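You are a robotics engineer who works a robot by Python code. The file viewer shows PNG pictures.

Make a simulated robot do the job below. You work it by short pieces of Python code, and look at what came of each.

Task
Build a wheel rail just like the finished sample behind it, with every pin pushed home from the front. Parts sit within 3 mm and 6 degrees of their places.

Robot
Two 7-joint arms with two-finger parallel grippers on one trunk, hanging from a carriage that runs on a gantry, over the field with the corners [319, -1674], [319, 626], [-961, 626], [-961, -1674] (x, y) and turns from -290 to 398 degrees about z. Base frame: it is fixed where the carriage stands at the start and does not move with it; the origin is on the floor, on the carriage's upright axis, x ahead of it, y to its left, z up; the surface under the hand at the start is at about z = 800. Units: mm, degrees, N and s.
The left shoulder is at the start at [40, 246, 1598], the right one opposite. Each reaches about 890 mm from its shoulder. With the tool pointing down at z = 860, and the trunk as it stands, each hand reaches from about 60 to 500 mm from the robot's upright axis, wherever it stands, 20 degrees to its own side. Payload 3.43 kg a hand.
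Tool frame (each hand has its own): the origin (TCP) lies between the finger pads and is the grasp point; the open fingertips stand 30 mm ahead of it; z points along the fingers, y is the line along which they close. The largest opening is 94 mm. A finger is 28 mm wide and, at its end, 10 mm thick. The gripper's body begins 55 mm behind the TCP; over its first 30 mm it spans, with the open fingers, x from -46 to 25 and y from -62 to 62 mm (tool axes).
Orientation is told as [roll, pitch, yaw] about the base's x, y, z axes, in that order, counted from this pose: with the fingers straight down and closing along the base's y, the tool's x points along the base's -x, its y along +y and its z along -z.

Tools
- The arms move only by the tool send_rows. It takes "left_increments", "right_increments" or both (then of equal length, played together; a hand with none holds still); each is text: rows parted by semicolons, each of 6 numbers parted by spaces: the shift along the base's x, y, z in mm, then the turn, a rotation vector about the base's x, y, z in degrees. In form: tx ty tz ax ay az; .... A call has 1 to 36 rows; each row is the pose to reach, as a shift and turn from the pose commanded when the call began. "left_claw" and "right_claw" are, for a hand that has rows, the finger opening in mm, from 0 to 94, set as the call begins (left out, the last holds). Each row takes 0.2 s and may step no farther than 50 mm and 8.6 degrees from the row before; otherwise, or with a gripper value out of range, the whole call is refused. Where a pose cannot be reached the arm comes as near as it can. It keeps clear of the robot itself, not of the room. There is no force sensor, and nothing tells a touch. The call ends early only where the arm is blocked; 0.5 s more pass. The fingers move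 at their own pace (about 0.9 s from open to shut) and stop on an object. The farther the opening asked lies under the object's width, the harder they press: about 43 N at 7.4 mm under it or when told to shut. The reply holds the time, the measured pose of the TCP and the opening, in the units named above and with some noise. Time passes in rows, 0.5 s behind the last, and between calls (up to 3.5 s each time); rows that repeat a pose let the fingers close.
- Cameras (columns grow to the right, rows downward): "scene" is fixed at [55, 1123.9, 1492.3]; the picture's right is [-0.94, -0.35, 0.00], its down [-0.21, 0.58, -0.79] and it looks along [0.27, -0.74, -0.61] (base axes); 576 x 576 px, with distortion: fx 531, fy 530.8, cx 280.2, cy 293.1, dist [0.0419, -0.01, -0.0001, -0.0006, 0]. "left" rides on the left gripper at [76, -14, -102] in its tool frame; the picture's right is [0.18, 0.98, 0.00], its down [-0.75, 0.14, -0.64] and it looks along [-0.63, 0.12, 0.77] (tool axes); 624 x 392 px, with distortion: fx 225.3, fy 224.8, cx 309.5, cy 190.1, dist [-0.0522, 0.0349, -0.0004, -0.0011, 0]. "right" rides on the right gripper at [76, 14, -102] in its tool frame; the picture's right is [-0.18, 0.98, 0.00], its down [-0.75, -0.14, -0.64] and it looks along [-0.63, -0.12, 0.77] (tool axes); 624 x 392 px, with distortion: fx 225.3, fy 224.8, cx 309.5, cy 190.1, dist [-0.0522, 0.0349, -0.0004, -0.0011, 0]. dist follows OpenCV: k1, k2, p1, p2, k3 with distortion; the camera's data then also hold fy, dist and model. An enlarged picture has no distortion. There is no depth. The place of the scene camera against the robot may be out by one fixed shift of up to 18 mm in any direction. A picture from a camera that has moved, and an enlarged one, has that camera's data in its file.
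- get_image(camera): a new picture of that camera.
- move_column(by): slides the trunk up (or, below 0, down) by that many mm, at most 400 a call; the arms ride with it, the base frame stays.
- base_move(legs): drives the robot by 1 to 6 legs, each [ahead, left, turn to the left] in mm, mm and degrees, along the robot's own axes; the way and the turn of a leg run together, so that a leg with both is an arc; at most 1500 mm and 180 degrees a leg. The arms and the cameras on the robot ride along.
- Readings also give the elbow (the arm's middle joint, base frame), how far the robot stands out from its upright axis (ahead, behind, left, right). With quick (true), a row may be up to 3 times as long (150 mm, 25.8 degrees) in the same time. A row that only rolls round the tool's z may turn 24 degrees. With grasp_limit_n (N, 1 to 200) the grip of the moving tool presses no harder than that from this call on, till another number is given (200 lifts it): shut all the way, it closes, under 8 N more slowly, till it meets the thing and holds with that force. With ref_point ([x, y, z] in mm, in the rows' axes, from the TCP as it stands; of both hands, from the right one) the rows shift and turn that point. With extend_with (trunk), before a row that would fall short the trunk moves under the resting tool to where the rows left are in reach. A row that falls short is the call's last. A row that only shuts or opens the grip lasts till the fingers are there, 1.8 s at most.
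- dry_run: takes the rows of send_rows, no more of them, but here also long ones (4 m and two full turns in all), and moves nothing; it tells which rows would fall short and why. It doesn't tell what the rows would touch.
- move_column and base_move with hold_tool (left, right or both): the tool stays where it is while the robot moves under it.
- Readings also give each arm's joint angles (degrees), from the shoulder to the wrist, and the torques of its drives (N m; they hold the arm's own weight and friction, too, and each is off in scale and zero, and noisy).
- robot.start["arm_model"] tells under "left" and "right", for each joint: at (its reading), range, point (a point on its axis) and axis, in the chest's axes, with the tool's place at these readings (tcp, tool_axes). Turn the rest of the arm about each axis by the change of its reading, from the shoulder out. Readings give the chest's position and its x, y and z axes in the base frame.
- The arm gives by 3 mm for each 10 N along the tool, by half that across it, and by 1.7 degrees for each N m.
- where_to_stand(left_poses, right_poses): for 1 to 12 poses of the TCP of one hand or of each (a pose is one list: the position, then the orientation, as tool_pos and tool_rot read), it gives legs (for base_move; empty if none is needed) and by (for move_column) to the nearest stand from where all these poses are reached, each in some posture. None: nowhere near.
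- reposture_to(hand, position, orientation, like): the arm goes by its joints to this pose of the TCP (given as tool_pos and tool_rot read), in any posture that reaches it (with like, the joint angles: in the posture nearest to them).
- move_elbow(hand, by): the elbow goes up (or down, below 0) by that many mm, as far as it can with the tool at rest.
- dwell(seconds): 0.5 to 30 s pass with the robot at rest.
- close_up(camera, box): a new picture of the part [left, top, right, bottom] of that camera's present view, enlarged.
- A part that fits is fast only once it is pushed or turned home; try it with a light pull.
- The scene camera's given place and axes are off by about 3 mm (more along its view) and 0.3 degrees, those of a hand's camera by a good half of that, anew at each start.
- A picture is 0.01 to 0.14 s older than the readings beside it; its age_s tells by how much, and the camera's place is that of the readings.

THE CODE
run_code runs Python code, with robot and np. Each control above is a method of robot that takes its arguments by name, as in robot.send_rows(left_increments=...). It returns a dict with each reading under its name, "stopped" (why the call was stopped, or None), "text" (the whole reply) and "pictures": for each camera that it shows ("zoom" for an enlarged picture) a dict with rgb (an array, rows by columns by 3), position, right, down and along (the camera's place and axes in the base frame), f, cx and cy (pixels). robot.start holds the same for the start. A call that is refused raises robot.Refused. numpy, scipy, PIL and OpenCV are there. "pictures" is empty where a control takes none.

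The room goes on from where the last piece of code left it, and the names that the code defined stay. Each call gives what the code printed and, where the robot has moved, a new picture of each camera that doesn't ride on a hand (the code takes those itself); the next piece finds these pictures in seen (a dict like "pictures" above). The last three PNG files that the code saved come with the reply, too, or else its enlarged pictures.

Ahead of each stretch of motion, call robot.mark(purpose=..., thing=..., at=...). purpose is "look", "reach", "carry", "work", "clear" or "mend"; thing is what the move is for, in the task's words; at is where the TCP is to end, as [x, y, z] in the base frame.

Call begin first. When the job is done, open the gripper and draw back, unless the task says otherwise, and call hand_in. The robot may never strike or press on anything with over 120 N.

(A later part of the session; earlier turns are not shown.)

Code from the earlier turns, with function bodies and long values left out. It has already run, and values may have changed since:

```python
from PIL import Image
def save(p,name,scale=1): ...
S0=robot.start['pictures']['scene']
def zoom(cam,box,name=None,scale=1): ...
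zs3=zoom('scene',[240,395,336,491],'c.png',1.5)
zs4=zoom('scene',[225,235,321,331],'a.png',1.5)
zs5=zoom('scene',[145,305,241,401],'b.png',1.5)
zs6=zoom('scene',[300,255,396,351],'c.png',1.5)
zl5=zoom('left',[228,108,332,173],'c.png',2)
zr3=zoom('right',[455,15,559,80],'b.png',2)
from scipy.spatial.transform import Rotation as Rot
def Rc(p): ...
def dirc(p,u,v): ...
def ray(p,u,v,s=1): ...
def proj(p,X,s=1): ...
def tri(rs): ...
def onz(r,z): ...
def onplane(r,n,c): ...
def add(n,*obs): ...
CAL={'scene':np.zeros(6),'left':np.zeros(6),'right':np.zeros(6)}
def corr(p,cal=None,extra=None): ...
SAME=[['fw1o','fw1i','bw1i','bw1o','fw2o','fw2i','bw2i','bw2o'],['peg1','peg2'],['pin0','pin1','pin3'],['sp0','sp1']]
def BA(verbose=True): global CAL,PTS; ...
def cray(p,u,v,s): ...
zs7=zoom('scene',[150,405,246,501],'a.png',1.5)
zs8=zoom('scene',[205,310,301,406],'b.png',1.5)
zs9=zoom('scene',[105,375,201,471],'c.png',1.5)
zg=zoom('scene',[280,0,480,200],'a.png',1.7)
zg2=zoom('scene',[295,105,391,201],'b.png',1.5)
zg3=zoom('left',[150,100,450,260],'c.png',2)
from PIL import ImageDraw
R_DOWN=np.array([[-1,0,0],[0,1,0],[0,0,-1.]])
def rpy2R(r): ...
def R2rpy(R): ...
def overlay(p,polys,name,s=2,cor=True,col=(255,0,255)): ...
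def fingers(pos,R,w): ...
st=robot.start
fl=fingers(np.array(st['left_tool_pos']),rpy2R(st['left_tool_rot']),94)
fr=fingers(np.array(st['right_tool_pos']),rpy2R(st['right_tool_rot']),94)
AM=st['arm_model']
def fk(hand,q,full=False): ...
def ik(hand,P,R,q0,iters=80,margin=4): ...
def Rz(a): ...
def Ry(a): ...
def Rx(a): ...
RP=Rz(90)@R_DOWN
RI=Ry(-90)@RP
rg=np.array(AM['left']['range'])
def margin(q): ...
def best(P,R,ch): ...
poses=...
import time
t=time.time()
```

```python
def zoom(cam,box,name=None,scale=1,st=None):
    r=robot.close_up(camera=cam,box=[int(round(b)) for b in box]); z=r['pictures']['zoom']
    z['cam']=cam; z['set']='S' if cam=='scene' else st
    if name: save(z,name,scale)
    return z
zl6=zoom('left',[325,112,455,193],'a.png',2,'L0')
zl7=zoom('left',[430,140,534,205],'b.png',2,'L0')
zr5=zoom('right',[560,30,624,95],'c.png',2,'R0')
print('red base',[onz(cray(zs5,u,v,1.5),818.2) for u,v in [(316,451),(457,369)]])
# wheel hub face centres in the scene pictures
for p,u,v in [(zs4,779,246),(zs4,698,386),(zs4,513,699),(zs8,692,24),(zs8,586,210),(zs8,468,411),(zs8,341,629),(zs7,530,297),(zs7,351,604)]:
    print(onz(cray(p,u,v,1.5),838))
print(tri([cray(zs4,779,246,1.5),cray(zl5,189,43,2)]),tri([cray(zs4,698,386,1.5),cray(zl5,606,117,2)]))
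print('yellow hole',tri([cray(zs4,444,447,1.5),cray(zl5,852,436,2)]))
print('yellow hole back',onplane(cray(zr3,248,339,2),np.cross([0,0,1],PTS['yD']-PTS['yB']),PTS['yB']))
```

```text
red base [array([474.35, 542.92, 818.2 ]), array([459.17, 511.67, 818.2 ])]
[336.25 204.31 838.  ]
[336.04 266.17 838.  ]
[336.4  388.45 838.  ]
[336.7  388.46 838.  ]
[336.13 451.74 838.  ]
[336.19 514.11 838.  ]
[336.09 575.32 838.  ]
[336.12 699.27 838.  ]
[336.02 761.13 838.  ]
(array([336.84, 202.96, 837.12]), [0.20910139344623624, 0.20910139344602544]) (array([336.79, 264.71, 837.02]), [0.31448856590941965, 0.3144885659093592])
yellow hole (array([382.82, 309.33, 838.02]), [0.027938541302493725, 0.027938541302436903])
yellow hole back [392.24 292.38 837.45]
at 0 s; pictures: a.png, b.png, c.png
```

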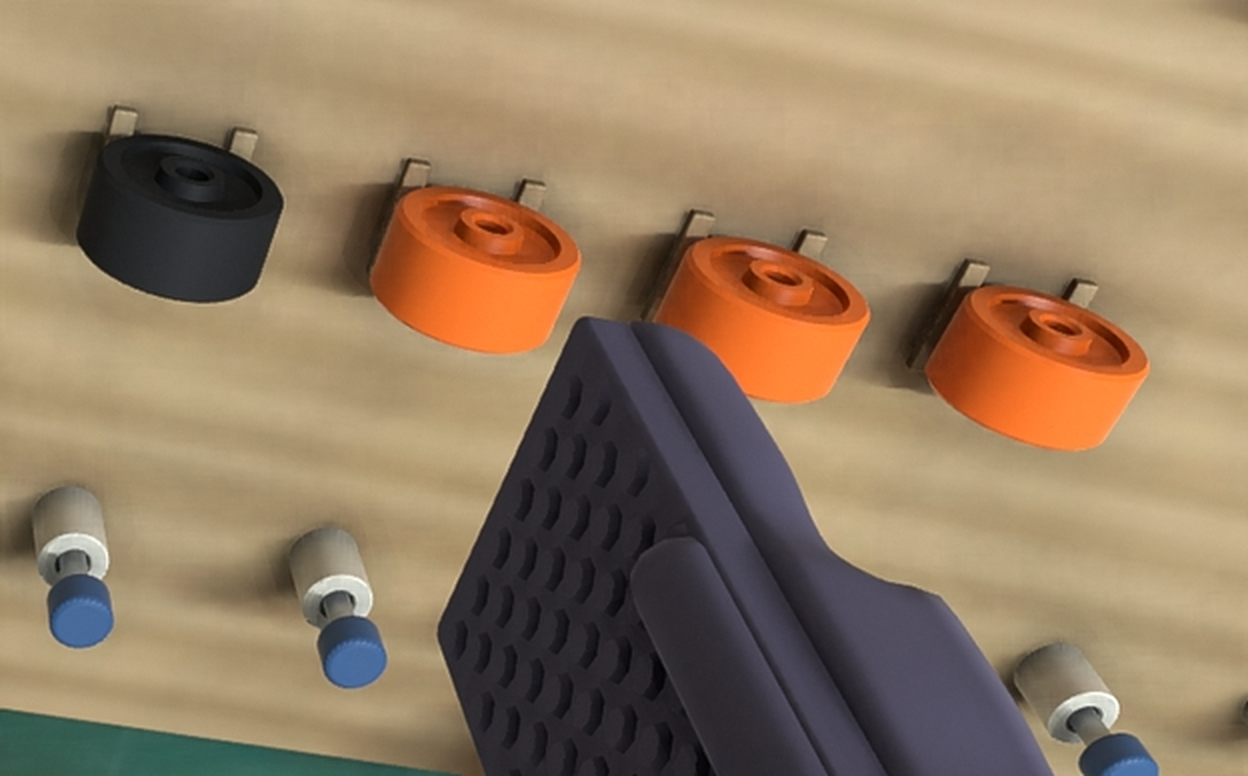

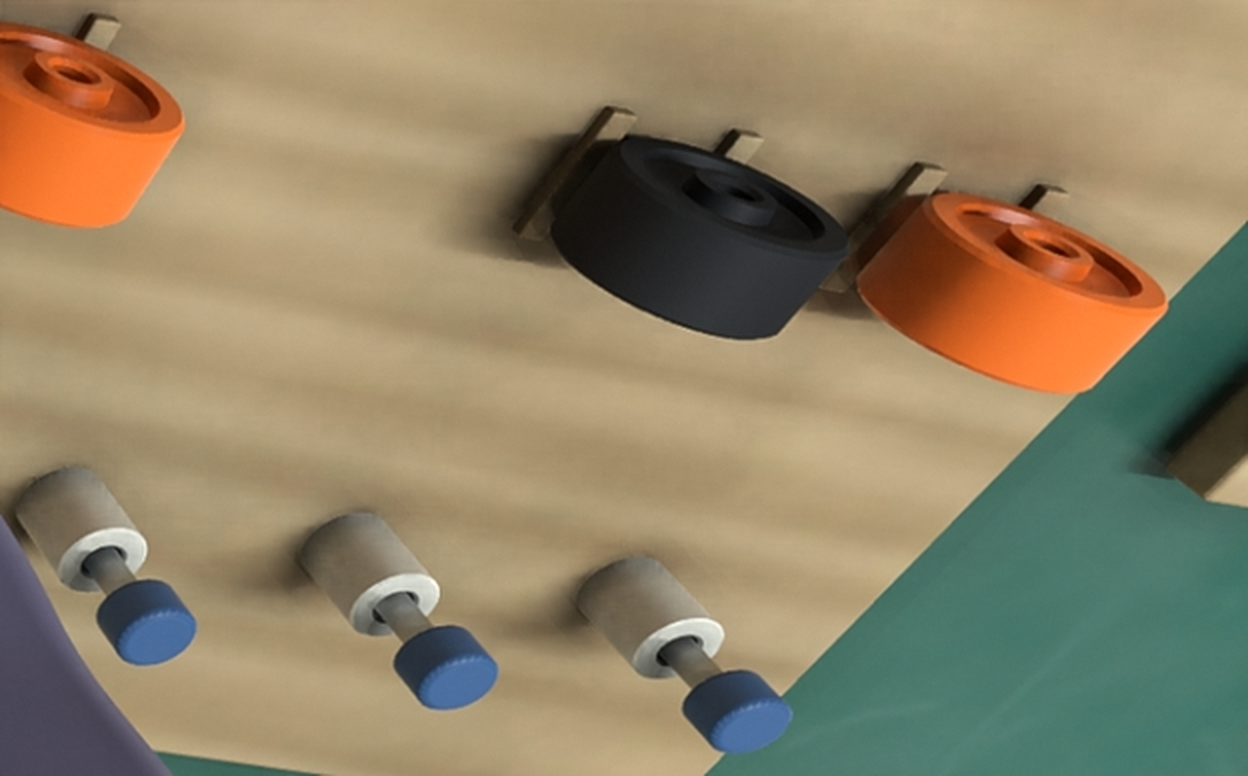

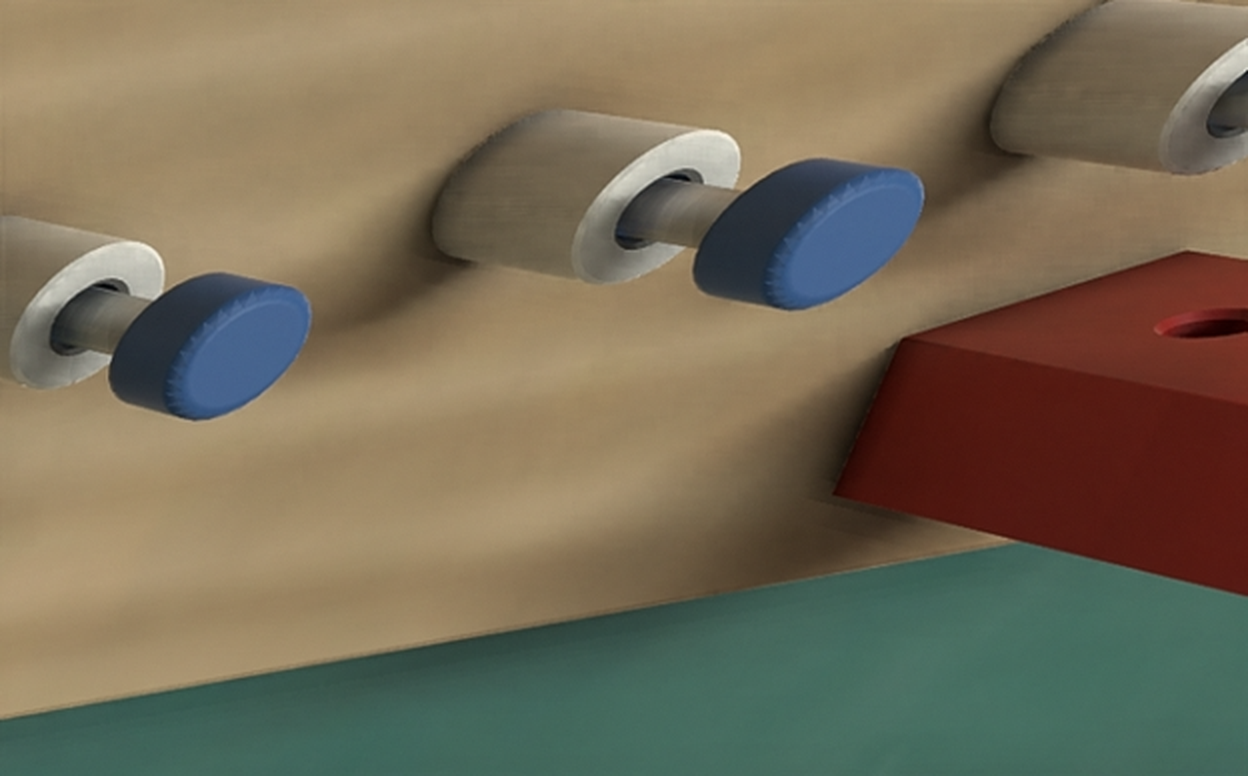

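```python
add('w0',(zs4,779,246,1.5),(zl5,189,43,2)); add('w1',(zs4,698,386,1.5),(zl5,606,117,2))
add('w3',(zs4,513,699,1.5),(zl6,193,175,2)); add('w4',(zs8,586,210,1.5),(zl6,492,226,2))
add('w5',(zs8,468,411,1.5),(zl6,782,279,2)); add('w6',(zs8,341,629,1.5),(zl6,1061,328,2),(zl7,74,74,2))
add('w8',(zs7,530,297,1.5),(zl7,738,193,2)); add('w9',(zs7,351,604,1.5),(zl7,1055,246,2))
add('pin3',(zl6,79,618,2),(zr5,245,354,2)); add('pin4',(zl6,354,658,2),(zs5,697,64,1.5),(zr5,852,238,2))
add('pin7',(zl7,154,633,2),(zs9,603,59,1.5),(zs5,246,688,1.5)); add('pin8',(zl7,456,679,2),(zs9,418,316,1.5)); add('pin9',(zl7,749,722,2),(zs9,211,601,1.5))
add('rb1',(zs5,457,369,1.5),(zr5,902,339,2))
SAME[2]=['pin0','pin1','pin3','pin4','pin7','pin8','pin9']; SAME.append(['w0','w1','w3','w4','w5','w6','w8','w9']); SAME.append(['rb1','yE'])
BA()
zb=PTS['rb1'][2]
print([onz(cray(zr5,u,v,2),zb) for u,v in [(902,339),(835,494),(1187,251)]], onz(cray(zs5,316,451,1.5),zb))
```

```text
{'scene': array([-8.49,  1.02,  1.17,  0.38, -0.25, -0.21]), 'left': array([ 0.31,  0.54,  1.2 , -0.08, -0.  ,  0.07]), 'right': array([-0.68, -0.51, -1.23, -0.05, -0.09, -0.15])} 27.254593315448833
{'L0': array([ 0.03,  0.02, -0.01,  0.  , -0.01, -0.  ]), 'R0': array([-0.04, -0.02,  0.01, -0.01, -0.  ,  0.  ])}
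peg1 [174.39 300.62 824.15] [1.58 1.38 3.29] [('L0', [0.3, 0.2]), ('S', [0.6, -0.9])]
peg2 [174.65 680.29 824.19] [1.87 3.65 3.29] [('L0', [-0.3, 0.0]), ('S', [0.2, 0.5])]
fw1o [207.53 250.78 884.01] [1.47 1.24 2.9 ] [('L0', [-0.1, 0.5]), ('S', [1.1, 0.3])]
fw1i [211.14 250.85 884.01] [1.47 1.24 2.9 ] [('L0', [-0.0, 0.4]), ('S', [1.1, 0.2])]
bw1i [232.73 250.85 884.  ] [1.48 1.24 2.9 ] [('L0', [0.1, 0.5]), ('S', [1.2, -0.3])]
bw1o [236.22 250.99 884.01] [1.48 1.24 2.9 ] [('L0', [0.1, 0.4]), ('S', [0.8, -0.1])]
fw2o [207.84 729.89 884.01] [1.85 4.   2.9 ] [('L0', [-0.1, 1.2]), ('S', [1.4, 0.4])]
fw2i [211.54 729.94 883.97] [1.85 4.   2.9 ] [('L0', [0.5, 0.1]), ('S', [-0.2, -0.7])]
bw2i [233.16 729.6  884.06] [1.84 4.   2.9 ] [('L0', [-0.7, 0.1]), ('S', [0.5, 1.0])]
bw2o [236.68 729.66 884.03] [1.84 4.   2.9 ] [('L0', [-0.2, 0.3]), ('S', [0.4, 0.4])]
sock [431.62 326.25 837.25] [2.14 1.55 3.26] [('L0', [-0.9, 0.1]), ('S', [0.9, 1.1]), ('R0', [-0.9, 0.9]), ('R0', [1.5, -0.3])]
pin0 [431.78 202.49 859.58] [2.1  1.25 3.1 ] [('L0', [-0.1, 0.1]), ('S', [0.2, -0.4]), ('R0', [0.2, 0.1])]
pin1 [431.62 264.48 859.57] [2.1  1.33 3.1 ] [('L0', [0.5, 0.0]), ('S', [1.1, -1.0]), ('R0', [0.2, 0.4])]
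pin3 [431.7  388.47 859.64] [2.14 1.84 3.1 ] [('S', [0.6, 0.5]), ('R0', [-0.5, 0.6]), ('L0', [3.4, 3.6]), ('R0', [-1.2, -1.9])]
yA [370.35 302.16 855.22] [1.82 1.41 3.1 ] [('L0', [-2.0, -0.7]), ('S', [-0.7, 1.1]), ('R0', [0.9, 0.3])]
yB [379.42 284.8  855.21] [1.86 1.36 3.1 ] [('L0', [-1.1, 0.6]), ('S', [-1.2, 0.7]), ('R0', [0.1, -0.7])]
yC [396.51 316.05 846.2 ] [1.95 1.48 3.18] [('L0', [-0.8, 0.1]), ('S', [-1.8, -0.0]), ('R0', [0.1, -0.8])]
yD [405.6  298.69 846.3 ] [1.99 1.42 3.18] [('L0', [-0.8, -1.2]), ('S', [-1.6, -0.3]), ('R0', [0.4, 0.0])]
yE [370.42 302.23 817.42] [1.86 1.42 3.4 ] [('L0', [0.7, -1.2]), ('S', [-1.4, 1.4]), ('R0', [-0.9, 0.1])]
sfw1o [565.29 287.29 927.98] [2.89 1.55 2.71] [('S', [-0.1, -0.1]), ('R0', [-0.0, -0.1])]
sredA [574.77 324.93 963.86] [2.93 1.71 2.5 ] [('S', [-0.8, -1.0]), ('R0', [-0.1, -0.8])]
sredB [573.85 315.67 964.18] [2.92 1.67 2.49] [('S', [0.1, 0.1]), ('R0', [0.0, 0.1])]
sredC [571.13 295.79 940.2 ] [2.92 1.58 2.64] [('S', [-0.5, -0.5]), ('R0', [-0.1, -0.4])]
sp0 [558.64 312.02 920.09] [2.85 1.63 2.76] [('S', [2.3, 1.0]), ('R0', [0.5, 1.9])]
sp1 [564.9  359.7  920.14] [2.89 1.85 2.76] [('S', [1.9, 3.4]), ('R0', [-0.1, 1.7])]
w0 [337.2  202.71 837.35] [1.73 1.26 3.21] [('S', [-0.6, -1.5]), ('L0', [0.4, -0.5])]
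w1 [337.18 264.49 837.35] [1.73 1.31 3.21] [('S', [-1.1, -1.9]), ('L0', [0.6, -0.9])]
w3 [337.3  388.19 837.43] [1.78 1.81 3.21] [('S', [-2.1, 1.7]), ('L0', [-1.3, -1.9])]
w4 [337.13 450.4  837.35] [1.8  2.16 3.21] [('S', [-0.7, -1.2]), ('L0', [0.6, -0.7])]
w5 [337.37 512.69 837.34] [1.84 2.55 3.21] [('S', [-1.1, -1.8]), ('L0', [1.0, -1.2])]
w6 [337.35 574.26 837.38] [1.87 2.94 3.21] [('S', [-2.2, -1.0]), ('L0', [-0.1, -1.1]), ('L0', [0.3, -1.1])]
w8 [337.37 698.34 837.38] [2.   3.8  3.21] [('S', [-2.1, -0.9]), ('L0', [0.2, -2.6])]
w9 [337.08 760.27 837.38] [2.06 4.23 3.21] [('S', [-1.0, -0.4]), ('L0', [0.1, -1.3])]
pin4 [431.49 450.2  859.63] [2.18 2.18 3.1 ] [('L0', [1.4, 3.7]), ('S', [1.1, 1.4]), ('R0', [-1.1, -0.8])]
pin7 [431.7  635.64 859.57] [2.28 3.39 3.1 ] [('L0', [0.3, 1.7]), ('S', [0.4, 0.8]), ('S', [0.7, -0.7])]
pin8 [431.62 697.59 859.58] [2.34 3.82 3.1 ] [('L0', [0.2, 0.7]), ('S', [0.4, -0.1])]
pin9 [431.53 759.31 859.6 ] [2.39 4.25 3.1 ] [('L0', [-0.4, 1.2]), ('S', [0.8, 0.8])]
rb1 [460.49 509.84 817.29] [2.41 2.56 3.42] [('S', [0.2, -1.9]), ('R0', [0.7, 0.3])]
[array([460.53, 509.94, 817.29]), array([479.75, 513.11, 817.29]), array([455.91, 539.09, 817.29])] [475.51 541.62 817.29]
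at 0 s; pictures: none, as the robot has not moved
```

```python
def circ(c,ax,r,n=40):
    ax=np.array(ax,float); ax/=np.linalg.norm(ax); a=np.cross(ax,[.3,.5,.8]); a/=np.linalg.norm(a); b=np.cross(ax,a)
    t=np.linspace(0,2*np.pi,n+1); return np.array(c)+r*(np.outer(np.cos(t),a)+np.outer(np.sin(t),b))
def wheel(c,hw=9.8,r=20): 
    c=np.array(c); return [circ(c+[s*hw,0,0],[1,0,0],r) for s in(-1,1)]+[circ(c+[-hw,0,0],[1,0,0],3.3)]
def pinm(top,d,hr=7,hh=10,L=42,sr=2.9):
    top=np.array(top); d=np.array(d,float); d/=np.linalg.norm(d)
    return [circ(top+d*.7,d,hr),circ(top+d*hh,d,hr),circ(top+d*hh,d,sr),circ(top+d*(L-4),d,sr),circ(top+d*L,d,1.2),[top]]
W=[PTS[k]+[9.9,0,0] for k in('w0','w1','w3','w4','w5','w6','w8','w9')]
pp=sum([pinm(PTS[k],[0,0,-1]) for k in SAME[2]],[])
overlay(zs7,sum([wheel(w) for w in W],[])+pp,'a.png',2)
overlay(zl5,sum([wheel(w) for w in W],[])+pp,'b.png',2)
overlay(zs9,pp,'c.png',2)
```

```text
at 0 s; pictures: a.png, b.png, c.png
```

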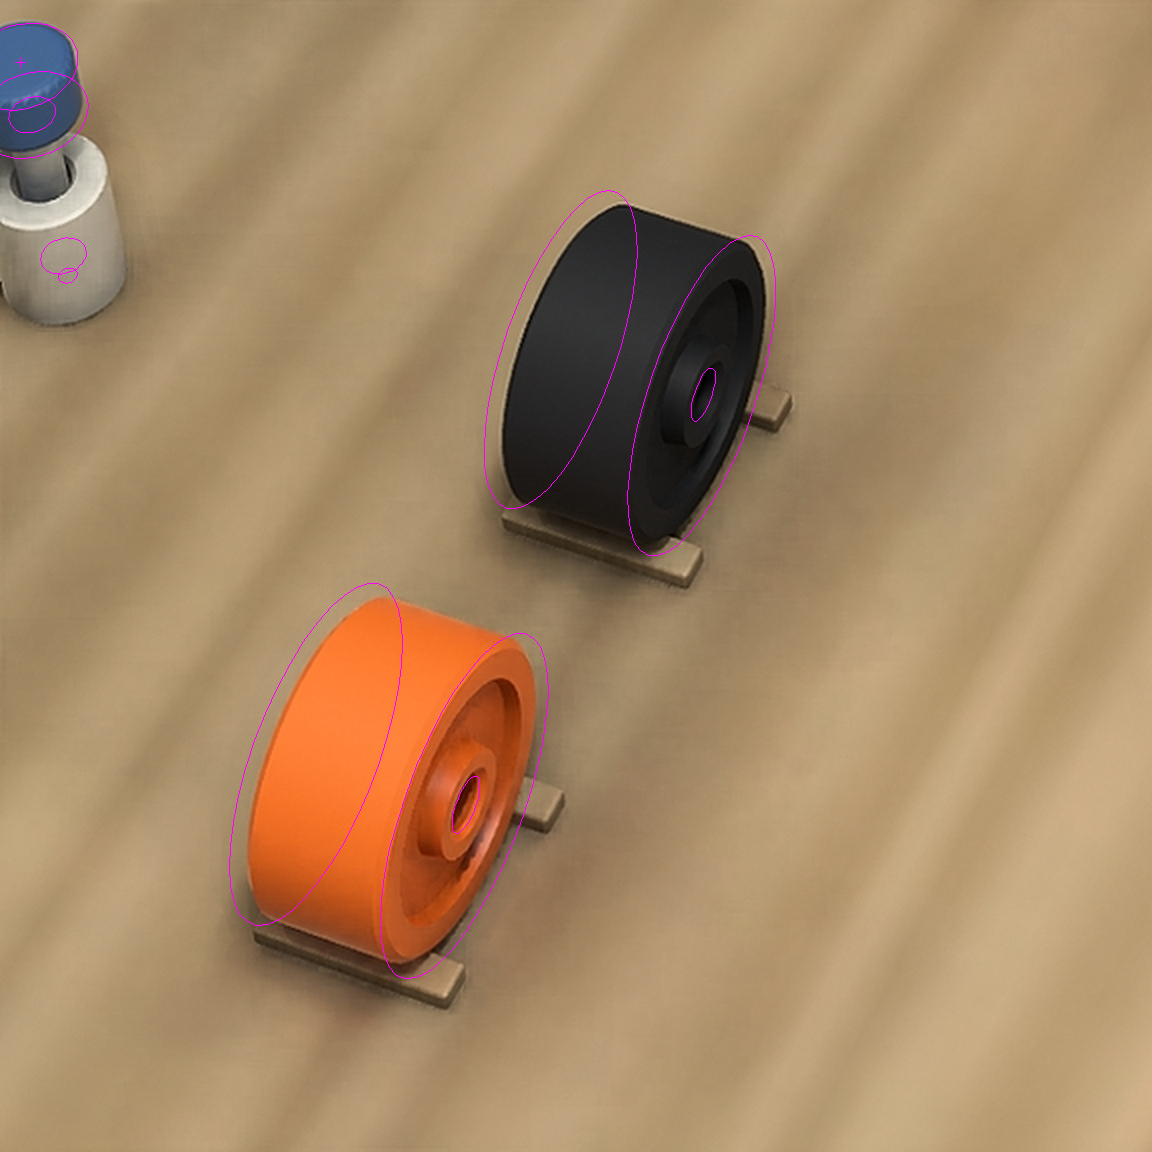

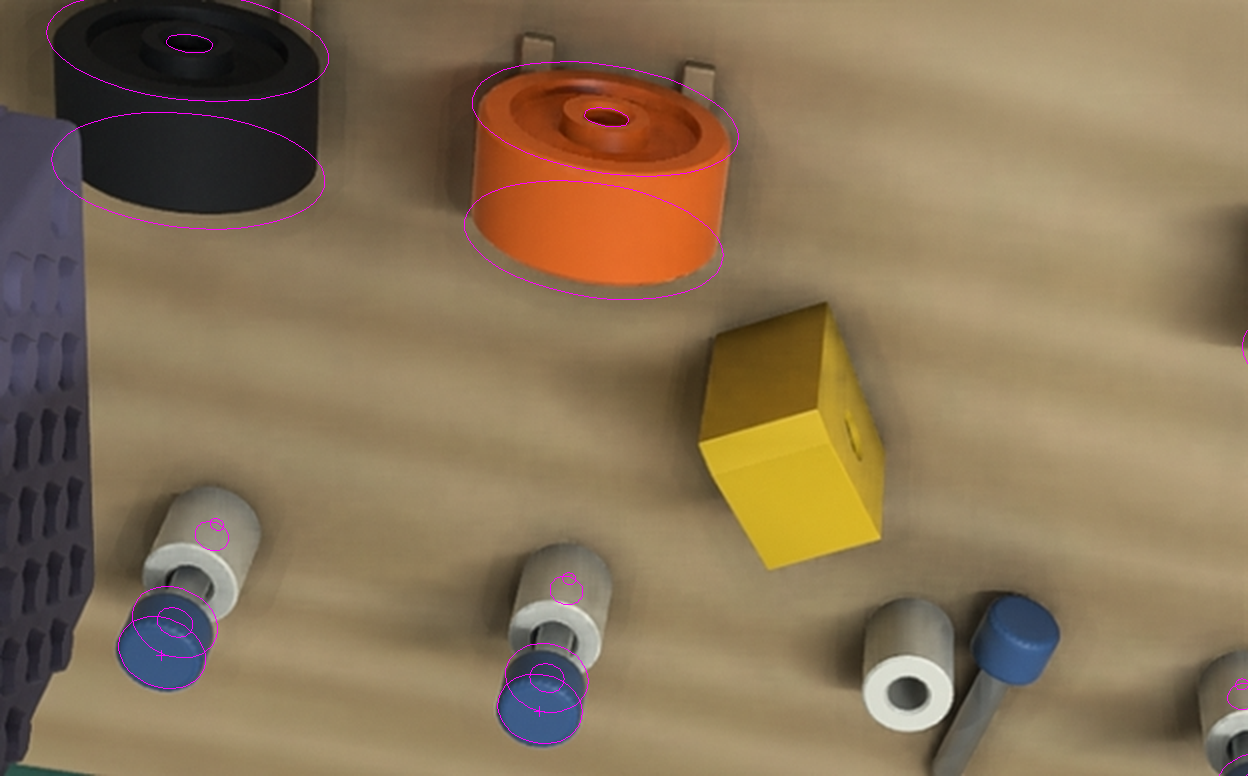

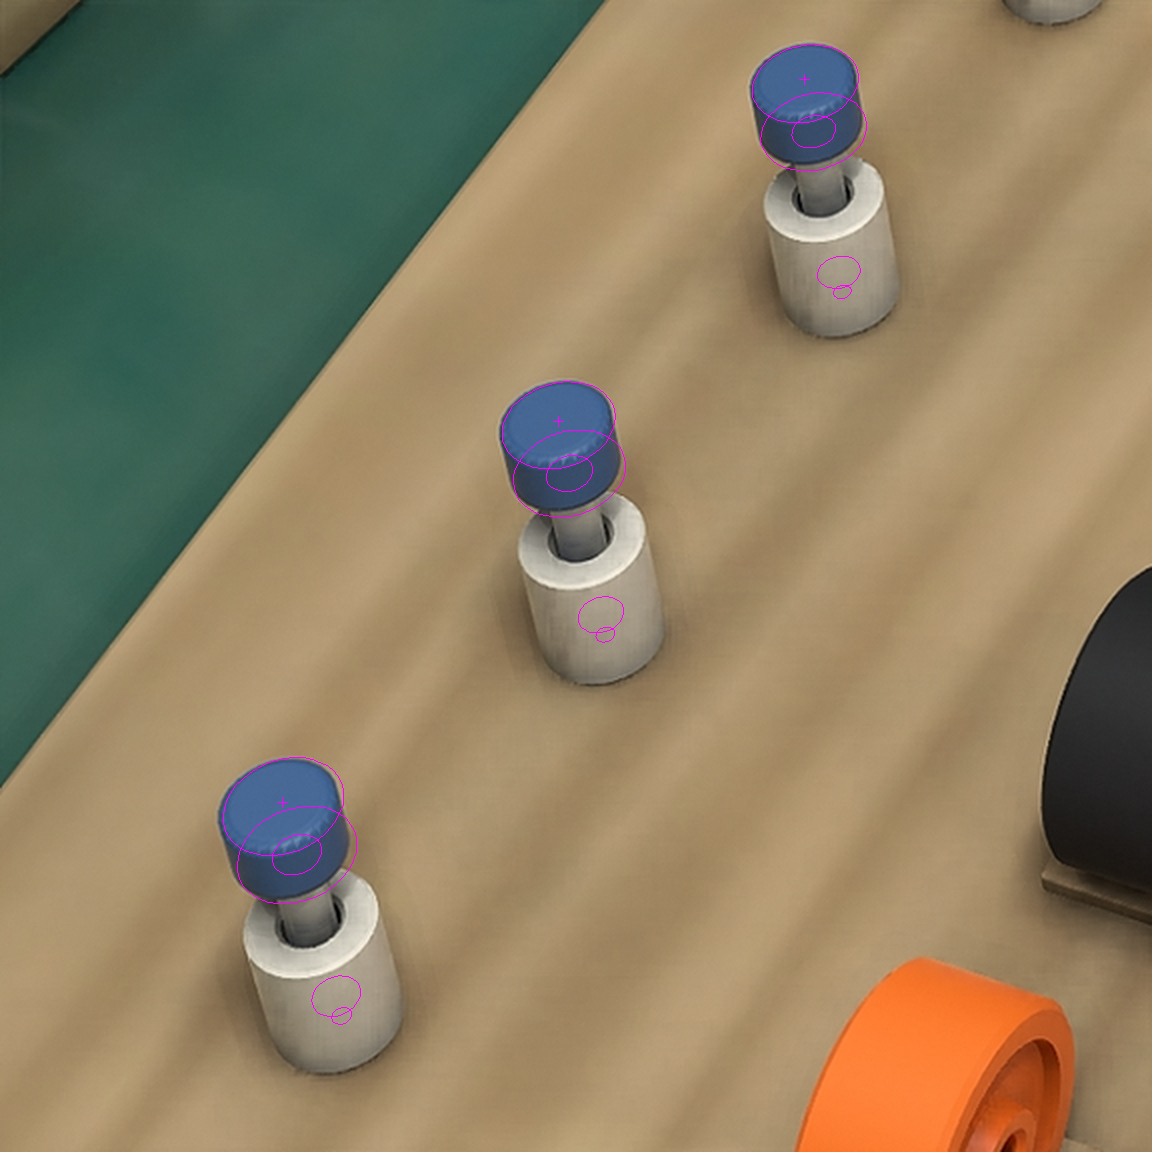

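```python
poses=[([431,203,882],RP),([431,203,930],RP),([431,760,882],RP),([431,760,930],RP),([347,203,876],RP),([347,203,960],RP),([222,274,915],RP),([222,274,965],RP),([222,490,965],RP),([222,706,965],RP),([125,274,876],RI),([125,706,876],RI),([125,490,876],RI),([176,274,876],RI),([468,526,895],Rz(-81)@R_DOWN),([222,490,960],Ry(-45)@RP)]
for x0,y0,zc in[(-100,190,1440),(-100,170,1440),(-80,170,1450),(-60,170,1470),(-80,150,1450),(-100,170,1420)]:
    ch=np.array([x0,y0,zc]); bs=[best(P,R,ch) for P,R in poses]
    print(x0,y0,zc,[None if b is None else (int(b[0]),int(margin(b[1]).argmin())+1) for b in bs])
r=robot.get_image(camera='scene'); print(r.keys())
print(robot.where_to_stand(left_poses=[list(P)+list(R2rpy(R)) for P,R in [poses[i] for i in (0,1,2,3,6,7,9,10,11,12,13,14)]])['text'])
```

```text
-100 190 1440 [(9, 2), (10, 2), (25, 4), (32, 6), (15, 2), (14, 6), (19, 6), (11, 6), (12, 6), (11, 6), (22, 2), (35, 1), (27, 1), (22, 2), (20, 5), (19, 4)]
-100 170 1440 [(11, 2), (12, 2), None, (35, 6), (16, 2), (14, 6), (19, 6), (11, 6), (12, 6), (11, 6), (25, 2), (37, 1), (27, 1), (25, 2), (21, 5), (19, 4)]
-80 170 1450 [(12, 2), (13, 2), (23, 4), (33, 6), (17, 2), (15, 6), (21, 6), (13, 6), (14, 6), (12, 6), (23, 2), (36, 1), (26, 1), (23, 2), (19, 5), (20, 4)]
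-60 170 1470 [(12, 2), (14, 2), (25, 4), (35, 6), (18, 2), (17, 6), (25, 6), (17, 6), (14, 2), (15, 6), (20, 2), (38, 4), (27, 1), (21, 2), (21, 5), (21, 1)]
-80 150 1450 [(14, 2), (15, 2), None, (35, 4), (18, 2), (14, 6), (22, 6), (14, 6), (14, 2), (12, 6), (25, 2), (38, 5), (26, 1), (26, 2), (19, 5), (21, 1)]
-100 170 1420 [(12, 2), (13, 2), (25, 4), (30, 6), (17, 2), (11, 6), (16, 6), (8, 6), (9, 6), (8, 6), (27, 2), (34, 1), (24, 1), (27, 2), (16, 5), (16, 4)]
dict_keys(['stopped', 'text', 'taken', 'pictures'])
legs: [[0.0, 225.0, 0.0]]
by: -400.0
at 0 s; pictures: scene
```

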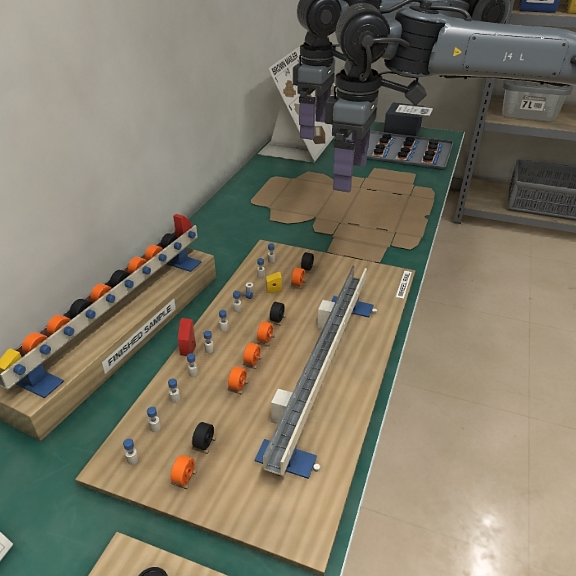

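```python
from scipy.spatial.transform import Slerp
CMD={}; LAST=None; LOG=[]
def meas(r,h='left'): return np.array(r[h+'_tool_pos'],float),rpy2R(r[h+'_tool_rot'])
def show(r,h='left'):
    P,R=meas(r,h); c=CMD.get(h)
    s=f"t={r['time']} {h} P={P} rot={r[h+'_tool_rot']} w={r[h+'_width']} q={r[h+'_joint angles']} chest={r['chest position']} stopped={r['stopped']}"
    if c is not None: s+=f" | err={P-c[0]} {np.degrees(Rot.from_matrix(R@c[1].T).as_rotvec())}"
    print(s)
def plan(start,wps,vmax=42,wmax=8,acc=.4):
    # wps: (P,R,blend radius,speed limit in mm per row on the way to it)
    P=[np.array(start[0],float)]+[np.array(w[0],float) for w in wps]; Rs=[start[1]]
    for w in wps: Rs.append(Rs[-1] if w[1] is None else w[1])
    bl=[0]+[w[2] if len(w)>2 else 0 for w in wps]; vl=[w[3] if len(w)>3 else vmax for w in wps]
    n=len(wps); sl=Slerp(np.arange(n+1),Rot.from_matrix(np.array(Rs)))
    L=[max(np.linalg.norm(P[i+1]-P[i]),1e-6) for i in range(n)]
    u=np.linspace(0,n,n*200+1); lin=lambda t: np.array([np.interp(t,np.arange(n+1),np.array(P)[:,k]) for k in range(3)]).T
    X=lin(u)
    for i in range(1,n):
        if bl[i]>0:
            a=min(bl[i]/L[i-1],.5 if i>1 else .9); b=min(bl[i]/L[i],.5 if i<n-1 else .9); m=(u>=i-a)&(u<=i+b); t=((u[m]-(i-a))/(a+b))[:,None]
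            X[m]=(1-t)**2*lin([i-a])+2*t*(1-t)*P[i]+t**2*lin([i+b])
    Q=sl(u); dp=np.linalg.norm(np.diff(X,axis=0),axis=1); da=np.degrees((Q[1:]*Q[:-1].inv()).magnitude())
    ds=np.maximum(np.maximum(dp/vmax,da/wmax),1e-9); lim=np.minimum(1,np.array(vl)[np.minimum(u[:-1].astype(int),n-1)]/vmax*ds/np.maximum(dp/vmax,1e-9))
    v=np.r_[lim,0.]; v[1:-1]=np.minimum(lim[1:],lim[:-1]); v[0]=0
    for i in range(len(ds)): v[i+1]=min(v[i+1],np.sqrt(v[i]**2+2*acc*ds[i]))
    for i in range(len(ds)-1,-1,-1): v[i]=min(v[i],np.sqrt(v[i+1]**2+2*acc*ds[i]))
    T=np.r_[0,np.cumsum(2*ds/np.maximum(v[1:]+v[:-1],1e-9))]; N=max(1,int(np.ceil(T[-1]-.05)))
    uu=np.interp(np.arange(1,N+1)*T[-1]/N,T,u); uu[-1]=n
    return [(np.array([np.interp(t,u,X[:,k]) for k in range(3)]),sl(t).as_matrix()) for t in uu]
def rows(start,ps): return '; '.join(' '.join('%.2f'%x for x in np.r_[P-start[0],np.degrees(Rot.from_matrix(R@start[1].T).as_rotvec())]) for P,R in ps)
def send(ps,claw=None,h='left',quiet=False,**kw):
    global LAST
    while ps:
        part,ps=ps[:36],ps[36:]
        a={h+'_increments':rows(CMD[h],part)}
        if claw is not None: a[h+'_claw']=claw
        r=robot.send_rows(**a,**kw); CMD[h]=part[-1]; LAST=r; LOG.append((CMD[h],r))
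        if not quiet or r['stopped']: show(r,h)
        if r['stopped'] or 'short' in r['text']: print(r['text']); raise RuntimeError('stopped')
    return r
def go(wps,claw=None,h='left',quiet=False,**kw): return send(plan(CMD[h],wps),claw,h,quiet,**kw)
def grip(w,h='left',**kw): return send([CMD[h]],w,h,**kw)
def dry(wps,h='left'): print(robot.dry_run(**{h+'_increments':rows(CMD[h],plan(CMD[h],wps))})['text'])
def mark(p,t,at): robot.mark(purpose=p,thing=t,at=[round(float(x),1) for x in at])
mark('reach','first black wheel',[177,479,1124])
r=robot.base_move(legs=[[-70,175,0]]); print(r['text']); LAST=r
```

```text
time: 1.8
left_tool_pos: [175.3, 478.4, 1124.2]
left_tool_rot: [-0.1, 0.0, 0.0]
left_width: 94.0
left_joint angles: [-30.8, -1.4, 7.0, 129.3, 15.8, -98.9, -22.4]
left_joint torques: [0.04, 0.87, 0.71, 9.45, 0.01, -0.04, -0.05]
left_elbow: [-178.4, 415.1, 1292.3]
right_tool_pos: [316.0, 236.4, 1102.5]
right_tool_rot: [0.1, 0.0, 0.2]
right_width: 93.8
right_joint angles: [9.5, -7.7, -42.5, 85.9, 5.9, -98.0, 37.2]
right_joint torques: [11.36, -9.09, -0.09, 9.34, 0.21, -0.08, -0.05]
right_elbow: [46.7, -6.2, 1273.2]
trunk travel left (down, up): [-751.0, 30.0]
robot x, y, heading: [-72.2, 173.0, -0.0]
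stands out: [441.0, 174.0, 366.0, 311.0]
chest position: [-70.8, 173.9, 1597.7]
chest axes: [[1.0, 0.0026, 0.0], [-0.0026, 1.0, 0.0001], [0.0001, -0.0001, 1.0]]
at 2 s; pictures: scene
```

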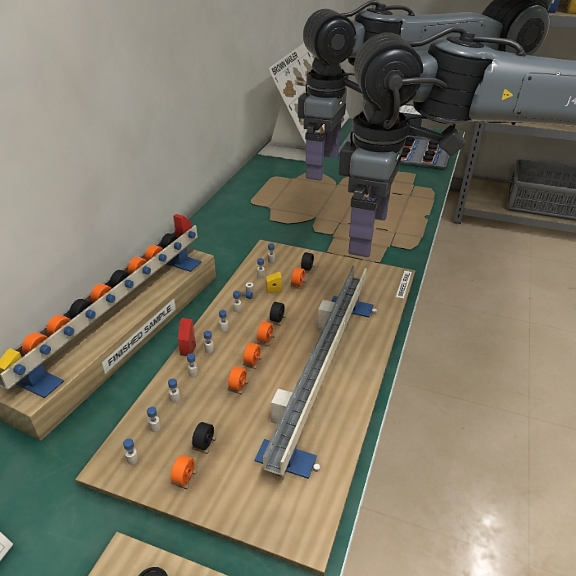

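```python
CMD['left']=(np.array([175.6,478.4,1124.3]),rpy2R([0,0,0.05])); CMD['right']=meas(LAST,'right')
zl8=zoom('left',[140,10,300,110],None,2,'L1'); zl9=zoom('left',[420,60,560,148],None,2,'L1'); L1=robot.get_image(camera='left')['pictures']['left']; L1['cam']='left'; L1['set']='L1'
pl=plan(CMD['left'],[([346.6,202.7,1090],RP)]); pr=plan(CMD['right'],[([230,-150,1160],None)])
while len(pr)<len(pl): pr.append(pr[-1])
while len(pl)<len(pr): pl.append(pl[-1])
a=dict(left_increments=rows(CMD['left'],pl),right_increments=rows(CMD['right'],pr))
print(len(pl),robot.dry_run(**a)['text'])
save(L1,'a.png',2); save(zl8,'b.png',2); save(zl9,'c.png',2)
```

```text
14 right hand would fall short: row 8, 9, 10, 11, 12, 13, 14 (row 8: the arm would meet the robot's body; short by 20.0 mm and 0.0 degrees; another posture of the arm reaches the last pose; with extend_with the robot looks for a place from which the rows are in reach)
at 2 s; pictures: scene, a.png, b.png, c.png
```

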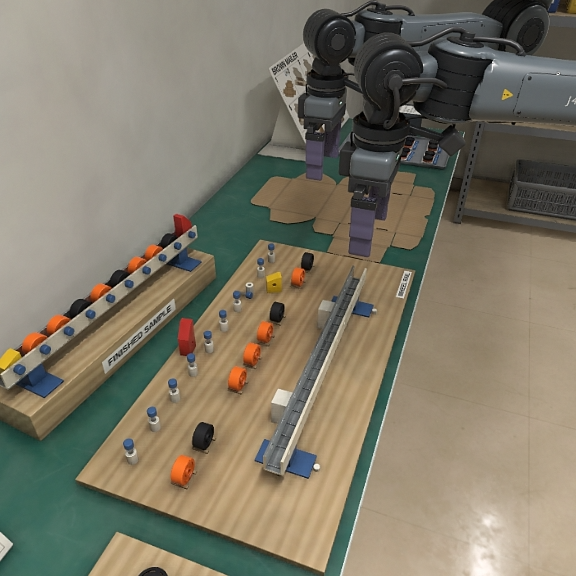

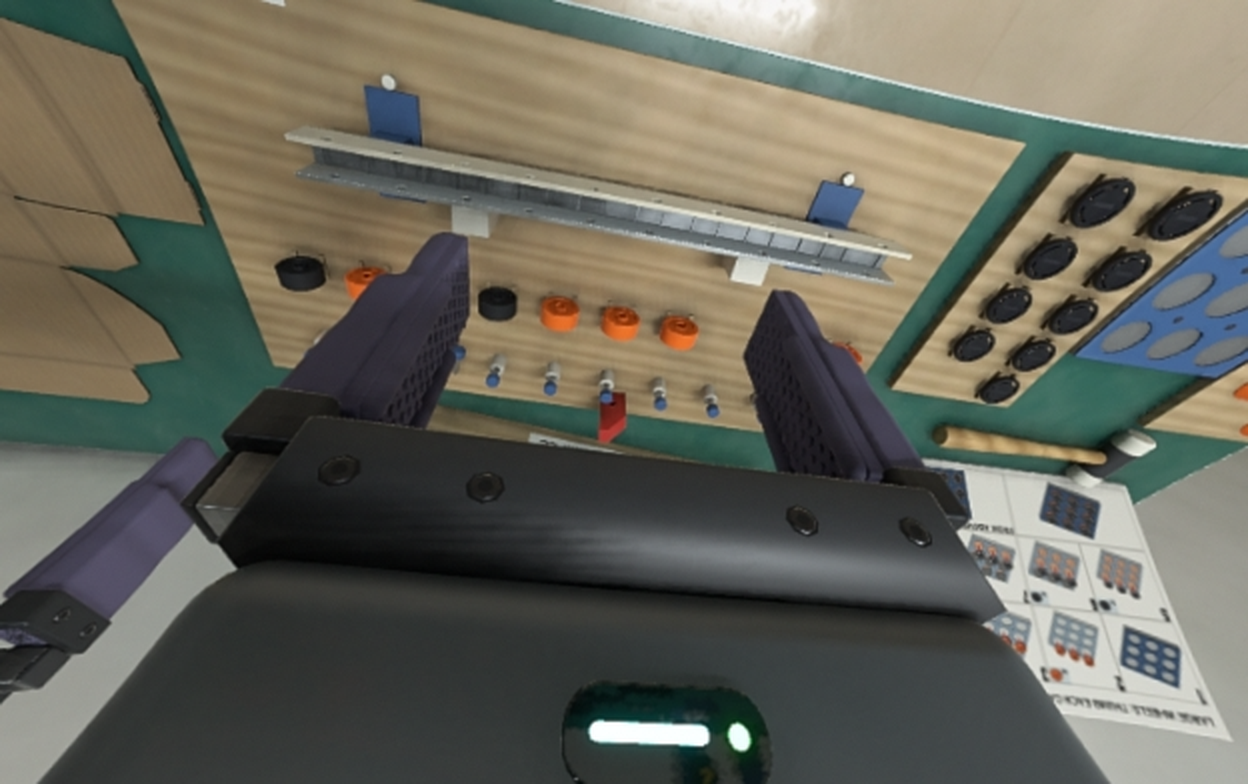

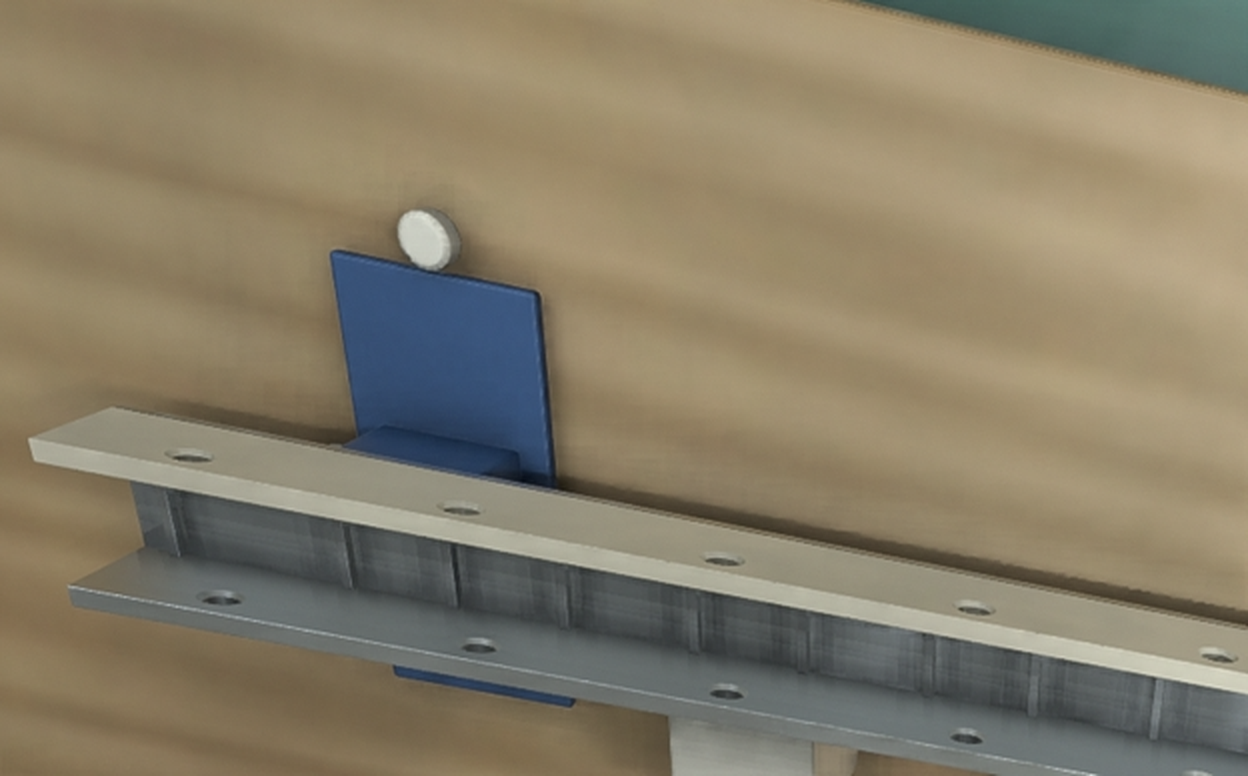

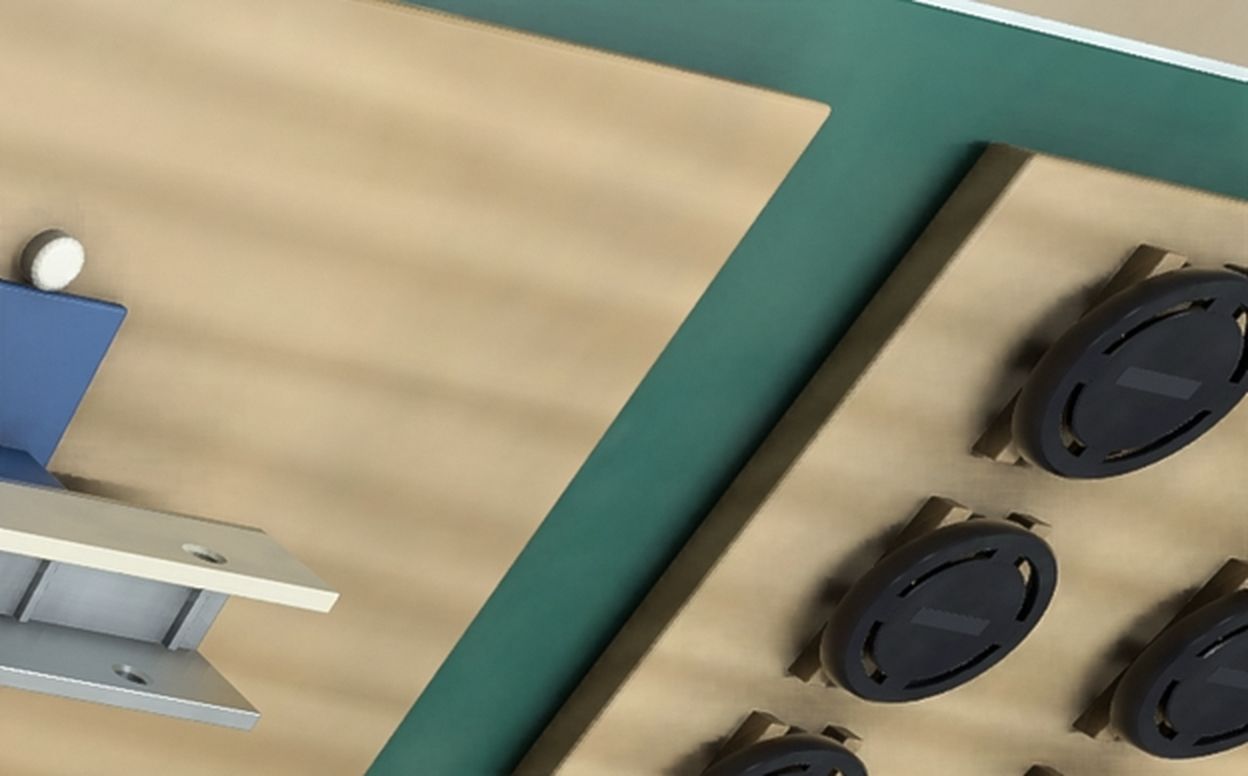

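```python
add('peg1',(zl8,422,238,2)); add('fw1o',(zl8,29,439,2)); add('fw1i',(zl8,34,461,2)); add('bw1i',(zl8,69,587,2)); add('bw1o',(zl8,72,605,2))
add('peg2',(zl9,57,264,2)); add('fw2o',(zl9,339,595,2)); add('fw2i',(zl9,328,612,2)); add('bw2i',(zl9,260,715,2)); add('bw2o',(zl9,250,730,2))
add('h0',(zl8,189,456,2),(zs6,573,207,1.5)); add('h1',(zl8,459,509,2),(zs6,519,333,1.5)); add('h2',(zl8,722,560,2),(zs6,462,467,1.5)); add('h3',(zl8,974,608,2),(zs6,401,610,1.5)); add('h4',(zl8,1218,655,2),(zs6,333,766,1.5)); add('h9',(zl9,204,553,2),(zs3,443,511,1.5))
SAME.append(['h0','h1','h2','h3','h4','h9'])
BA(False); print(CAL); print({k:PTS[k] for k in ['fw1o','fw2o','bw1o','bw2o','h0','h1','h2','h3','h4','h9','w0','w9','pin0','pin9','rb1']})
for tgt in ([300,-130,1102],[330,-130,1102],[300,-130,1070]):
    pl=plan(CMD['left'],[([346.6,202.7,1090],RP)]); pr=plan(CMD['right'],[(tgt,None)])
    while len(pr)<len(pl): pr.append(pr[-1])
    a=dict(left_increments=rows(CMD['left'],pl),right_increments=rows(CMD['right'],pr))
    print(tgt,len(pl),robot.dry_run(**a)['text'])
```

```text
{'scene': array([-8.88,  3.83, -5.64,  0.37, -0.29, -0.25]), 'left': array([ 0.8 ,  0.33,  1.06, -0.09, -0.  ,  0.08]), 'right': array([-1.28, -0.15, -0.75, -0.08, -0.1 , -0.19])}
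{'fw1o': array([207.4 , 251.1 , 881.32]), 'fw2o': array([207.25, 733.81, 881.33]), 'bw1o': array([236.27, 251.23, 881.33]), 'bw2o': array([236.25, 733.61, 881.33]), 'h0': array([207.53, 274.63, 873.24]), 'h1': array([207.55, 323.  , 873.22]), 'h2': array([207.46, 371.68, 873.23]), 'h3': array([207.29, 419.96, 873.24]), 'h4': array([207.32, 468.49, 873.23]), 'h9': array([207.12, 709.73, 873.25]), 'w0': array([338.06, 202.73, 834.31]), 'w9': array([337.41, 764.53, 834.33]), 'pin0': array([433.33, 202.62, 856.69]), 'pin9': array([432.59, 763.65, 856.71]), 'rb1': array([462.07, 512.22, 814.04])}
[300, -130, 1102] 14 every row is in reach
[330, -130, 1102] 14 every row is in reach
[300, -130, 1070] 14 every row is in reach
at 2 s; pictures: scene
```

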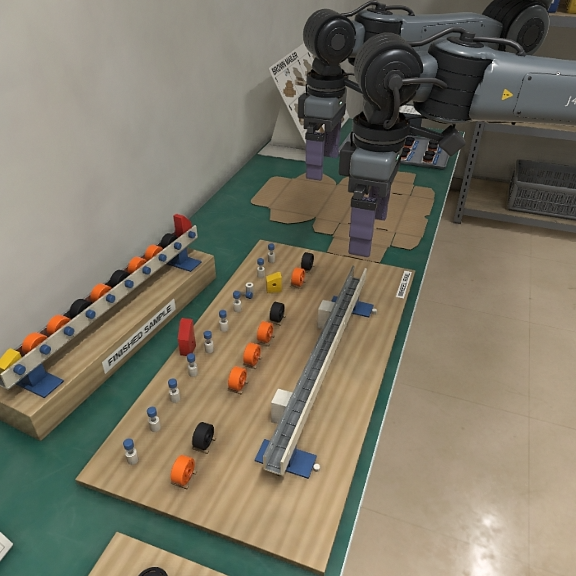

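```python
pl=plan(CMD['left'],[([347,202.7,1090],RP)]); pr=plan(CMD['right'],[([300,-130,1102],None)])
while len(pr)<len(pl): pr.append(pr[-1])
mark('reach','first black wheel',[347,202.7,942])
r=robot.send_rows(left_increments=rows(CMD['left'],pl),right_increments=rows(CMD['right'],pr),left_claw=36)
CMD['left']=pl[-1]; CMD['right']=pr[-1]; show(r); show(r,'right')
def snap(st,cam='left'):
    p=robot.get_image(camera=cam)['pictures'][cam]; p['cam']=cam; p['set']='S' if cam=='scene' else st; return p
L2=snap('L2'); save(L2,'a.png',2)
def zat(cam,X,st=None,name=None,s=2,w=None,ref=None):
    ref=ref or (S0 if cam=='scene' else snap(st,cam)); u,v=proj(corr(ref),X)[0]
    if cam=='scene': w=w or 96; h=w; Wd,Hd=576,576
    else: w=w or 104; h=w*392/624; Wd,Hd=624,392
    l=np.clip(u-w/2,0,Wd-w); t=np.clip(v-h/2,0,Hd-h)
    return zoom(cam,[l,t,l+w,t+h],name,s,st)
zl10=zat('left',[220,300,880],'L2','b.png',w=130,ref=L2); zl11=zat('left',[420,240,850],'L2','c.png',w=130,ref=L2)
```

```text
t=5.1 left P=[ 347.1  202.8 1092.9] rot=[0.1, -0.2, 90.0] w=35.7 q=[11.0, -1.9, -41.5, 86.7, 41.9, -98.6, 89.6] chest=[-71.0, 174.4, 1597.7] stopped=None | err=[0.1 0.1 2.9] [0.2 0.1 0. ]
t=5.1 right P=[ 300.5 -129.6 1103.6] rot=[0.1, 0.0, 0.2] w=93.8 q=[-9.3, -2.0, 10.5, 110.0, -1.6, -100.5, -9.1] chest=[-71.0, 174.4, 1597.7] stopped=None | err=[0.5 0.4 1.6] [0. 0. 0.]
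at 5 s; pictures: scene, a.png, b.png, c.png
```

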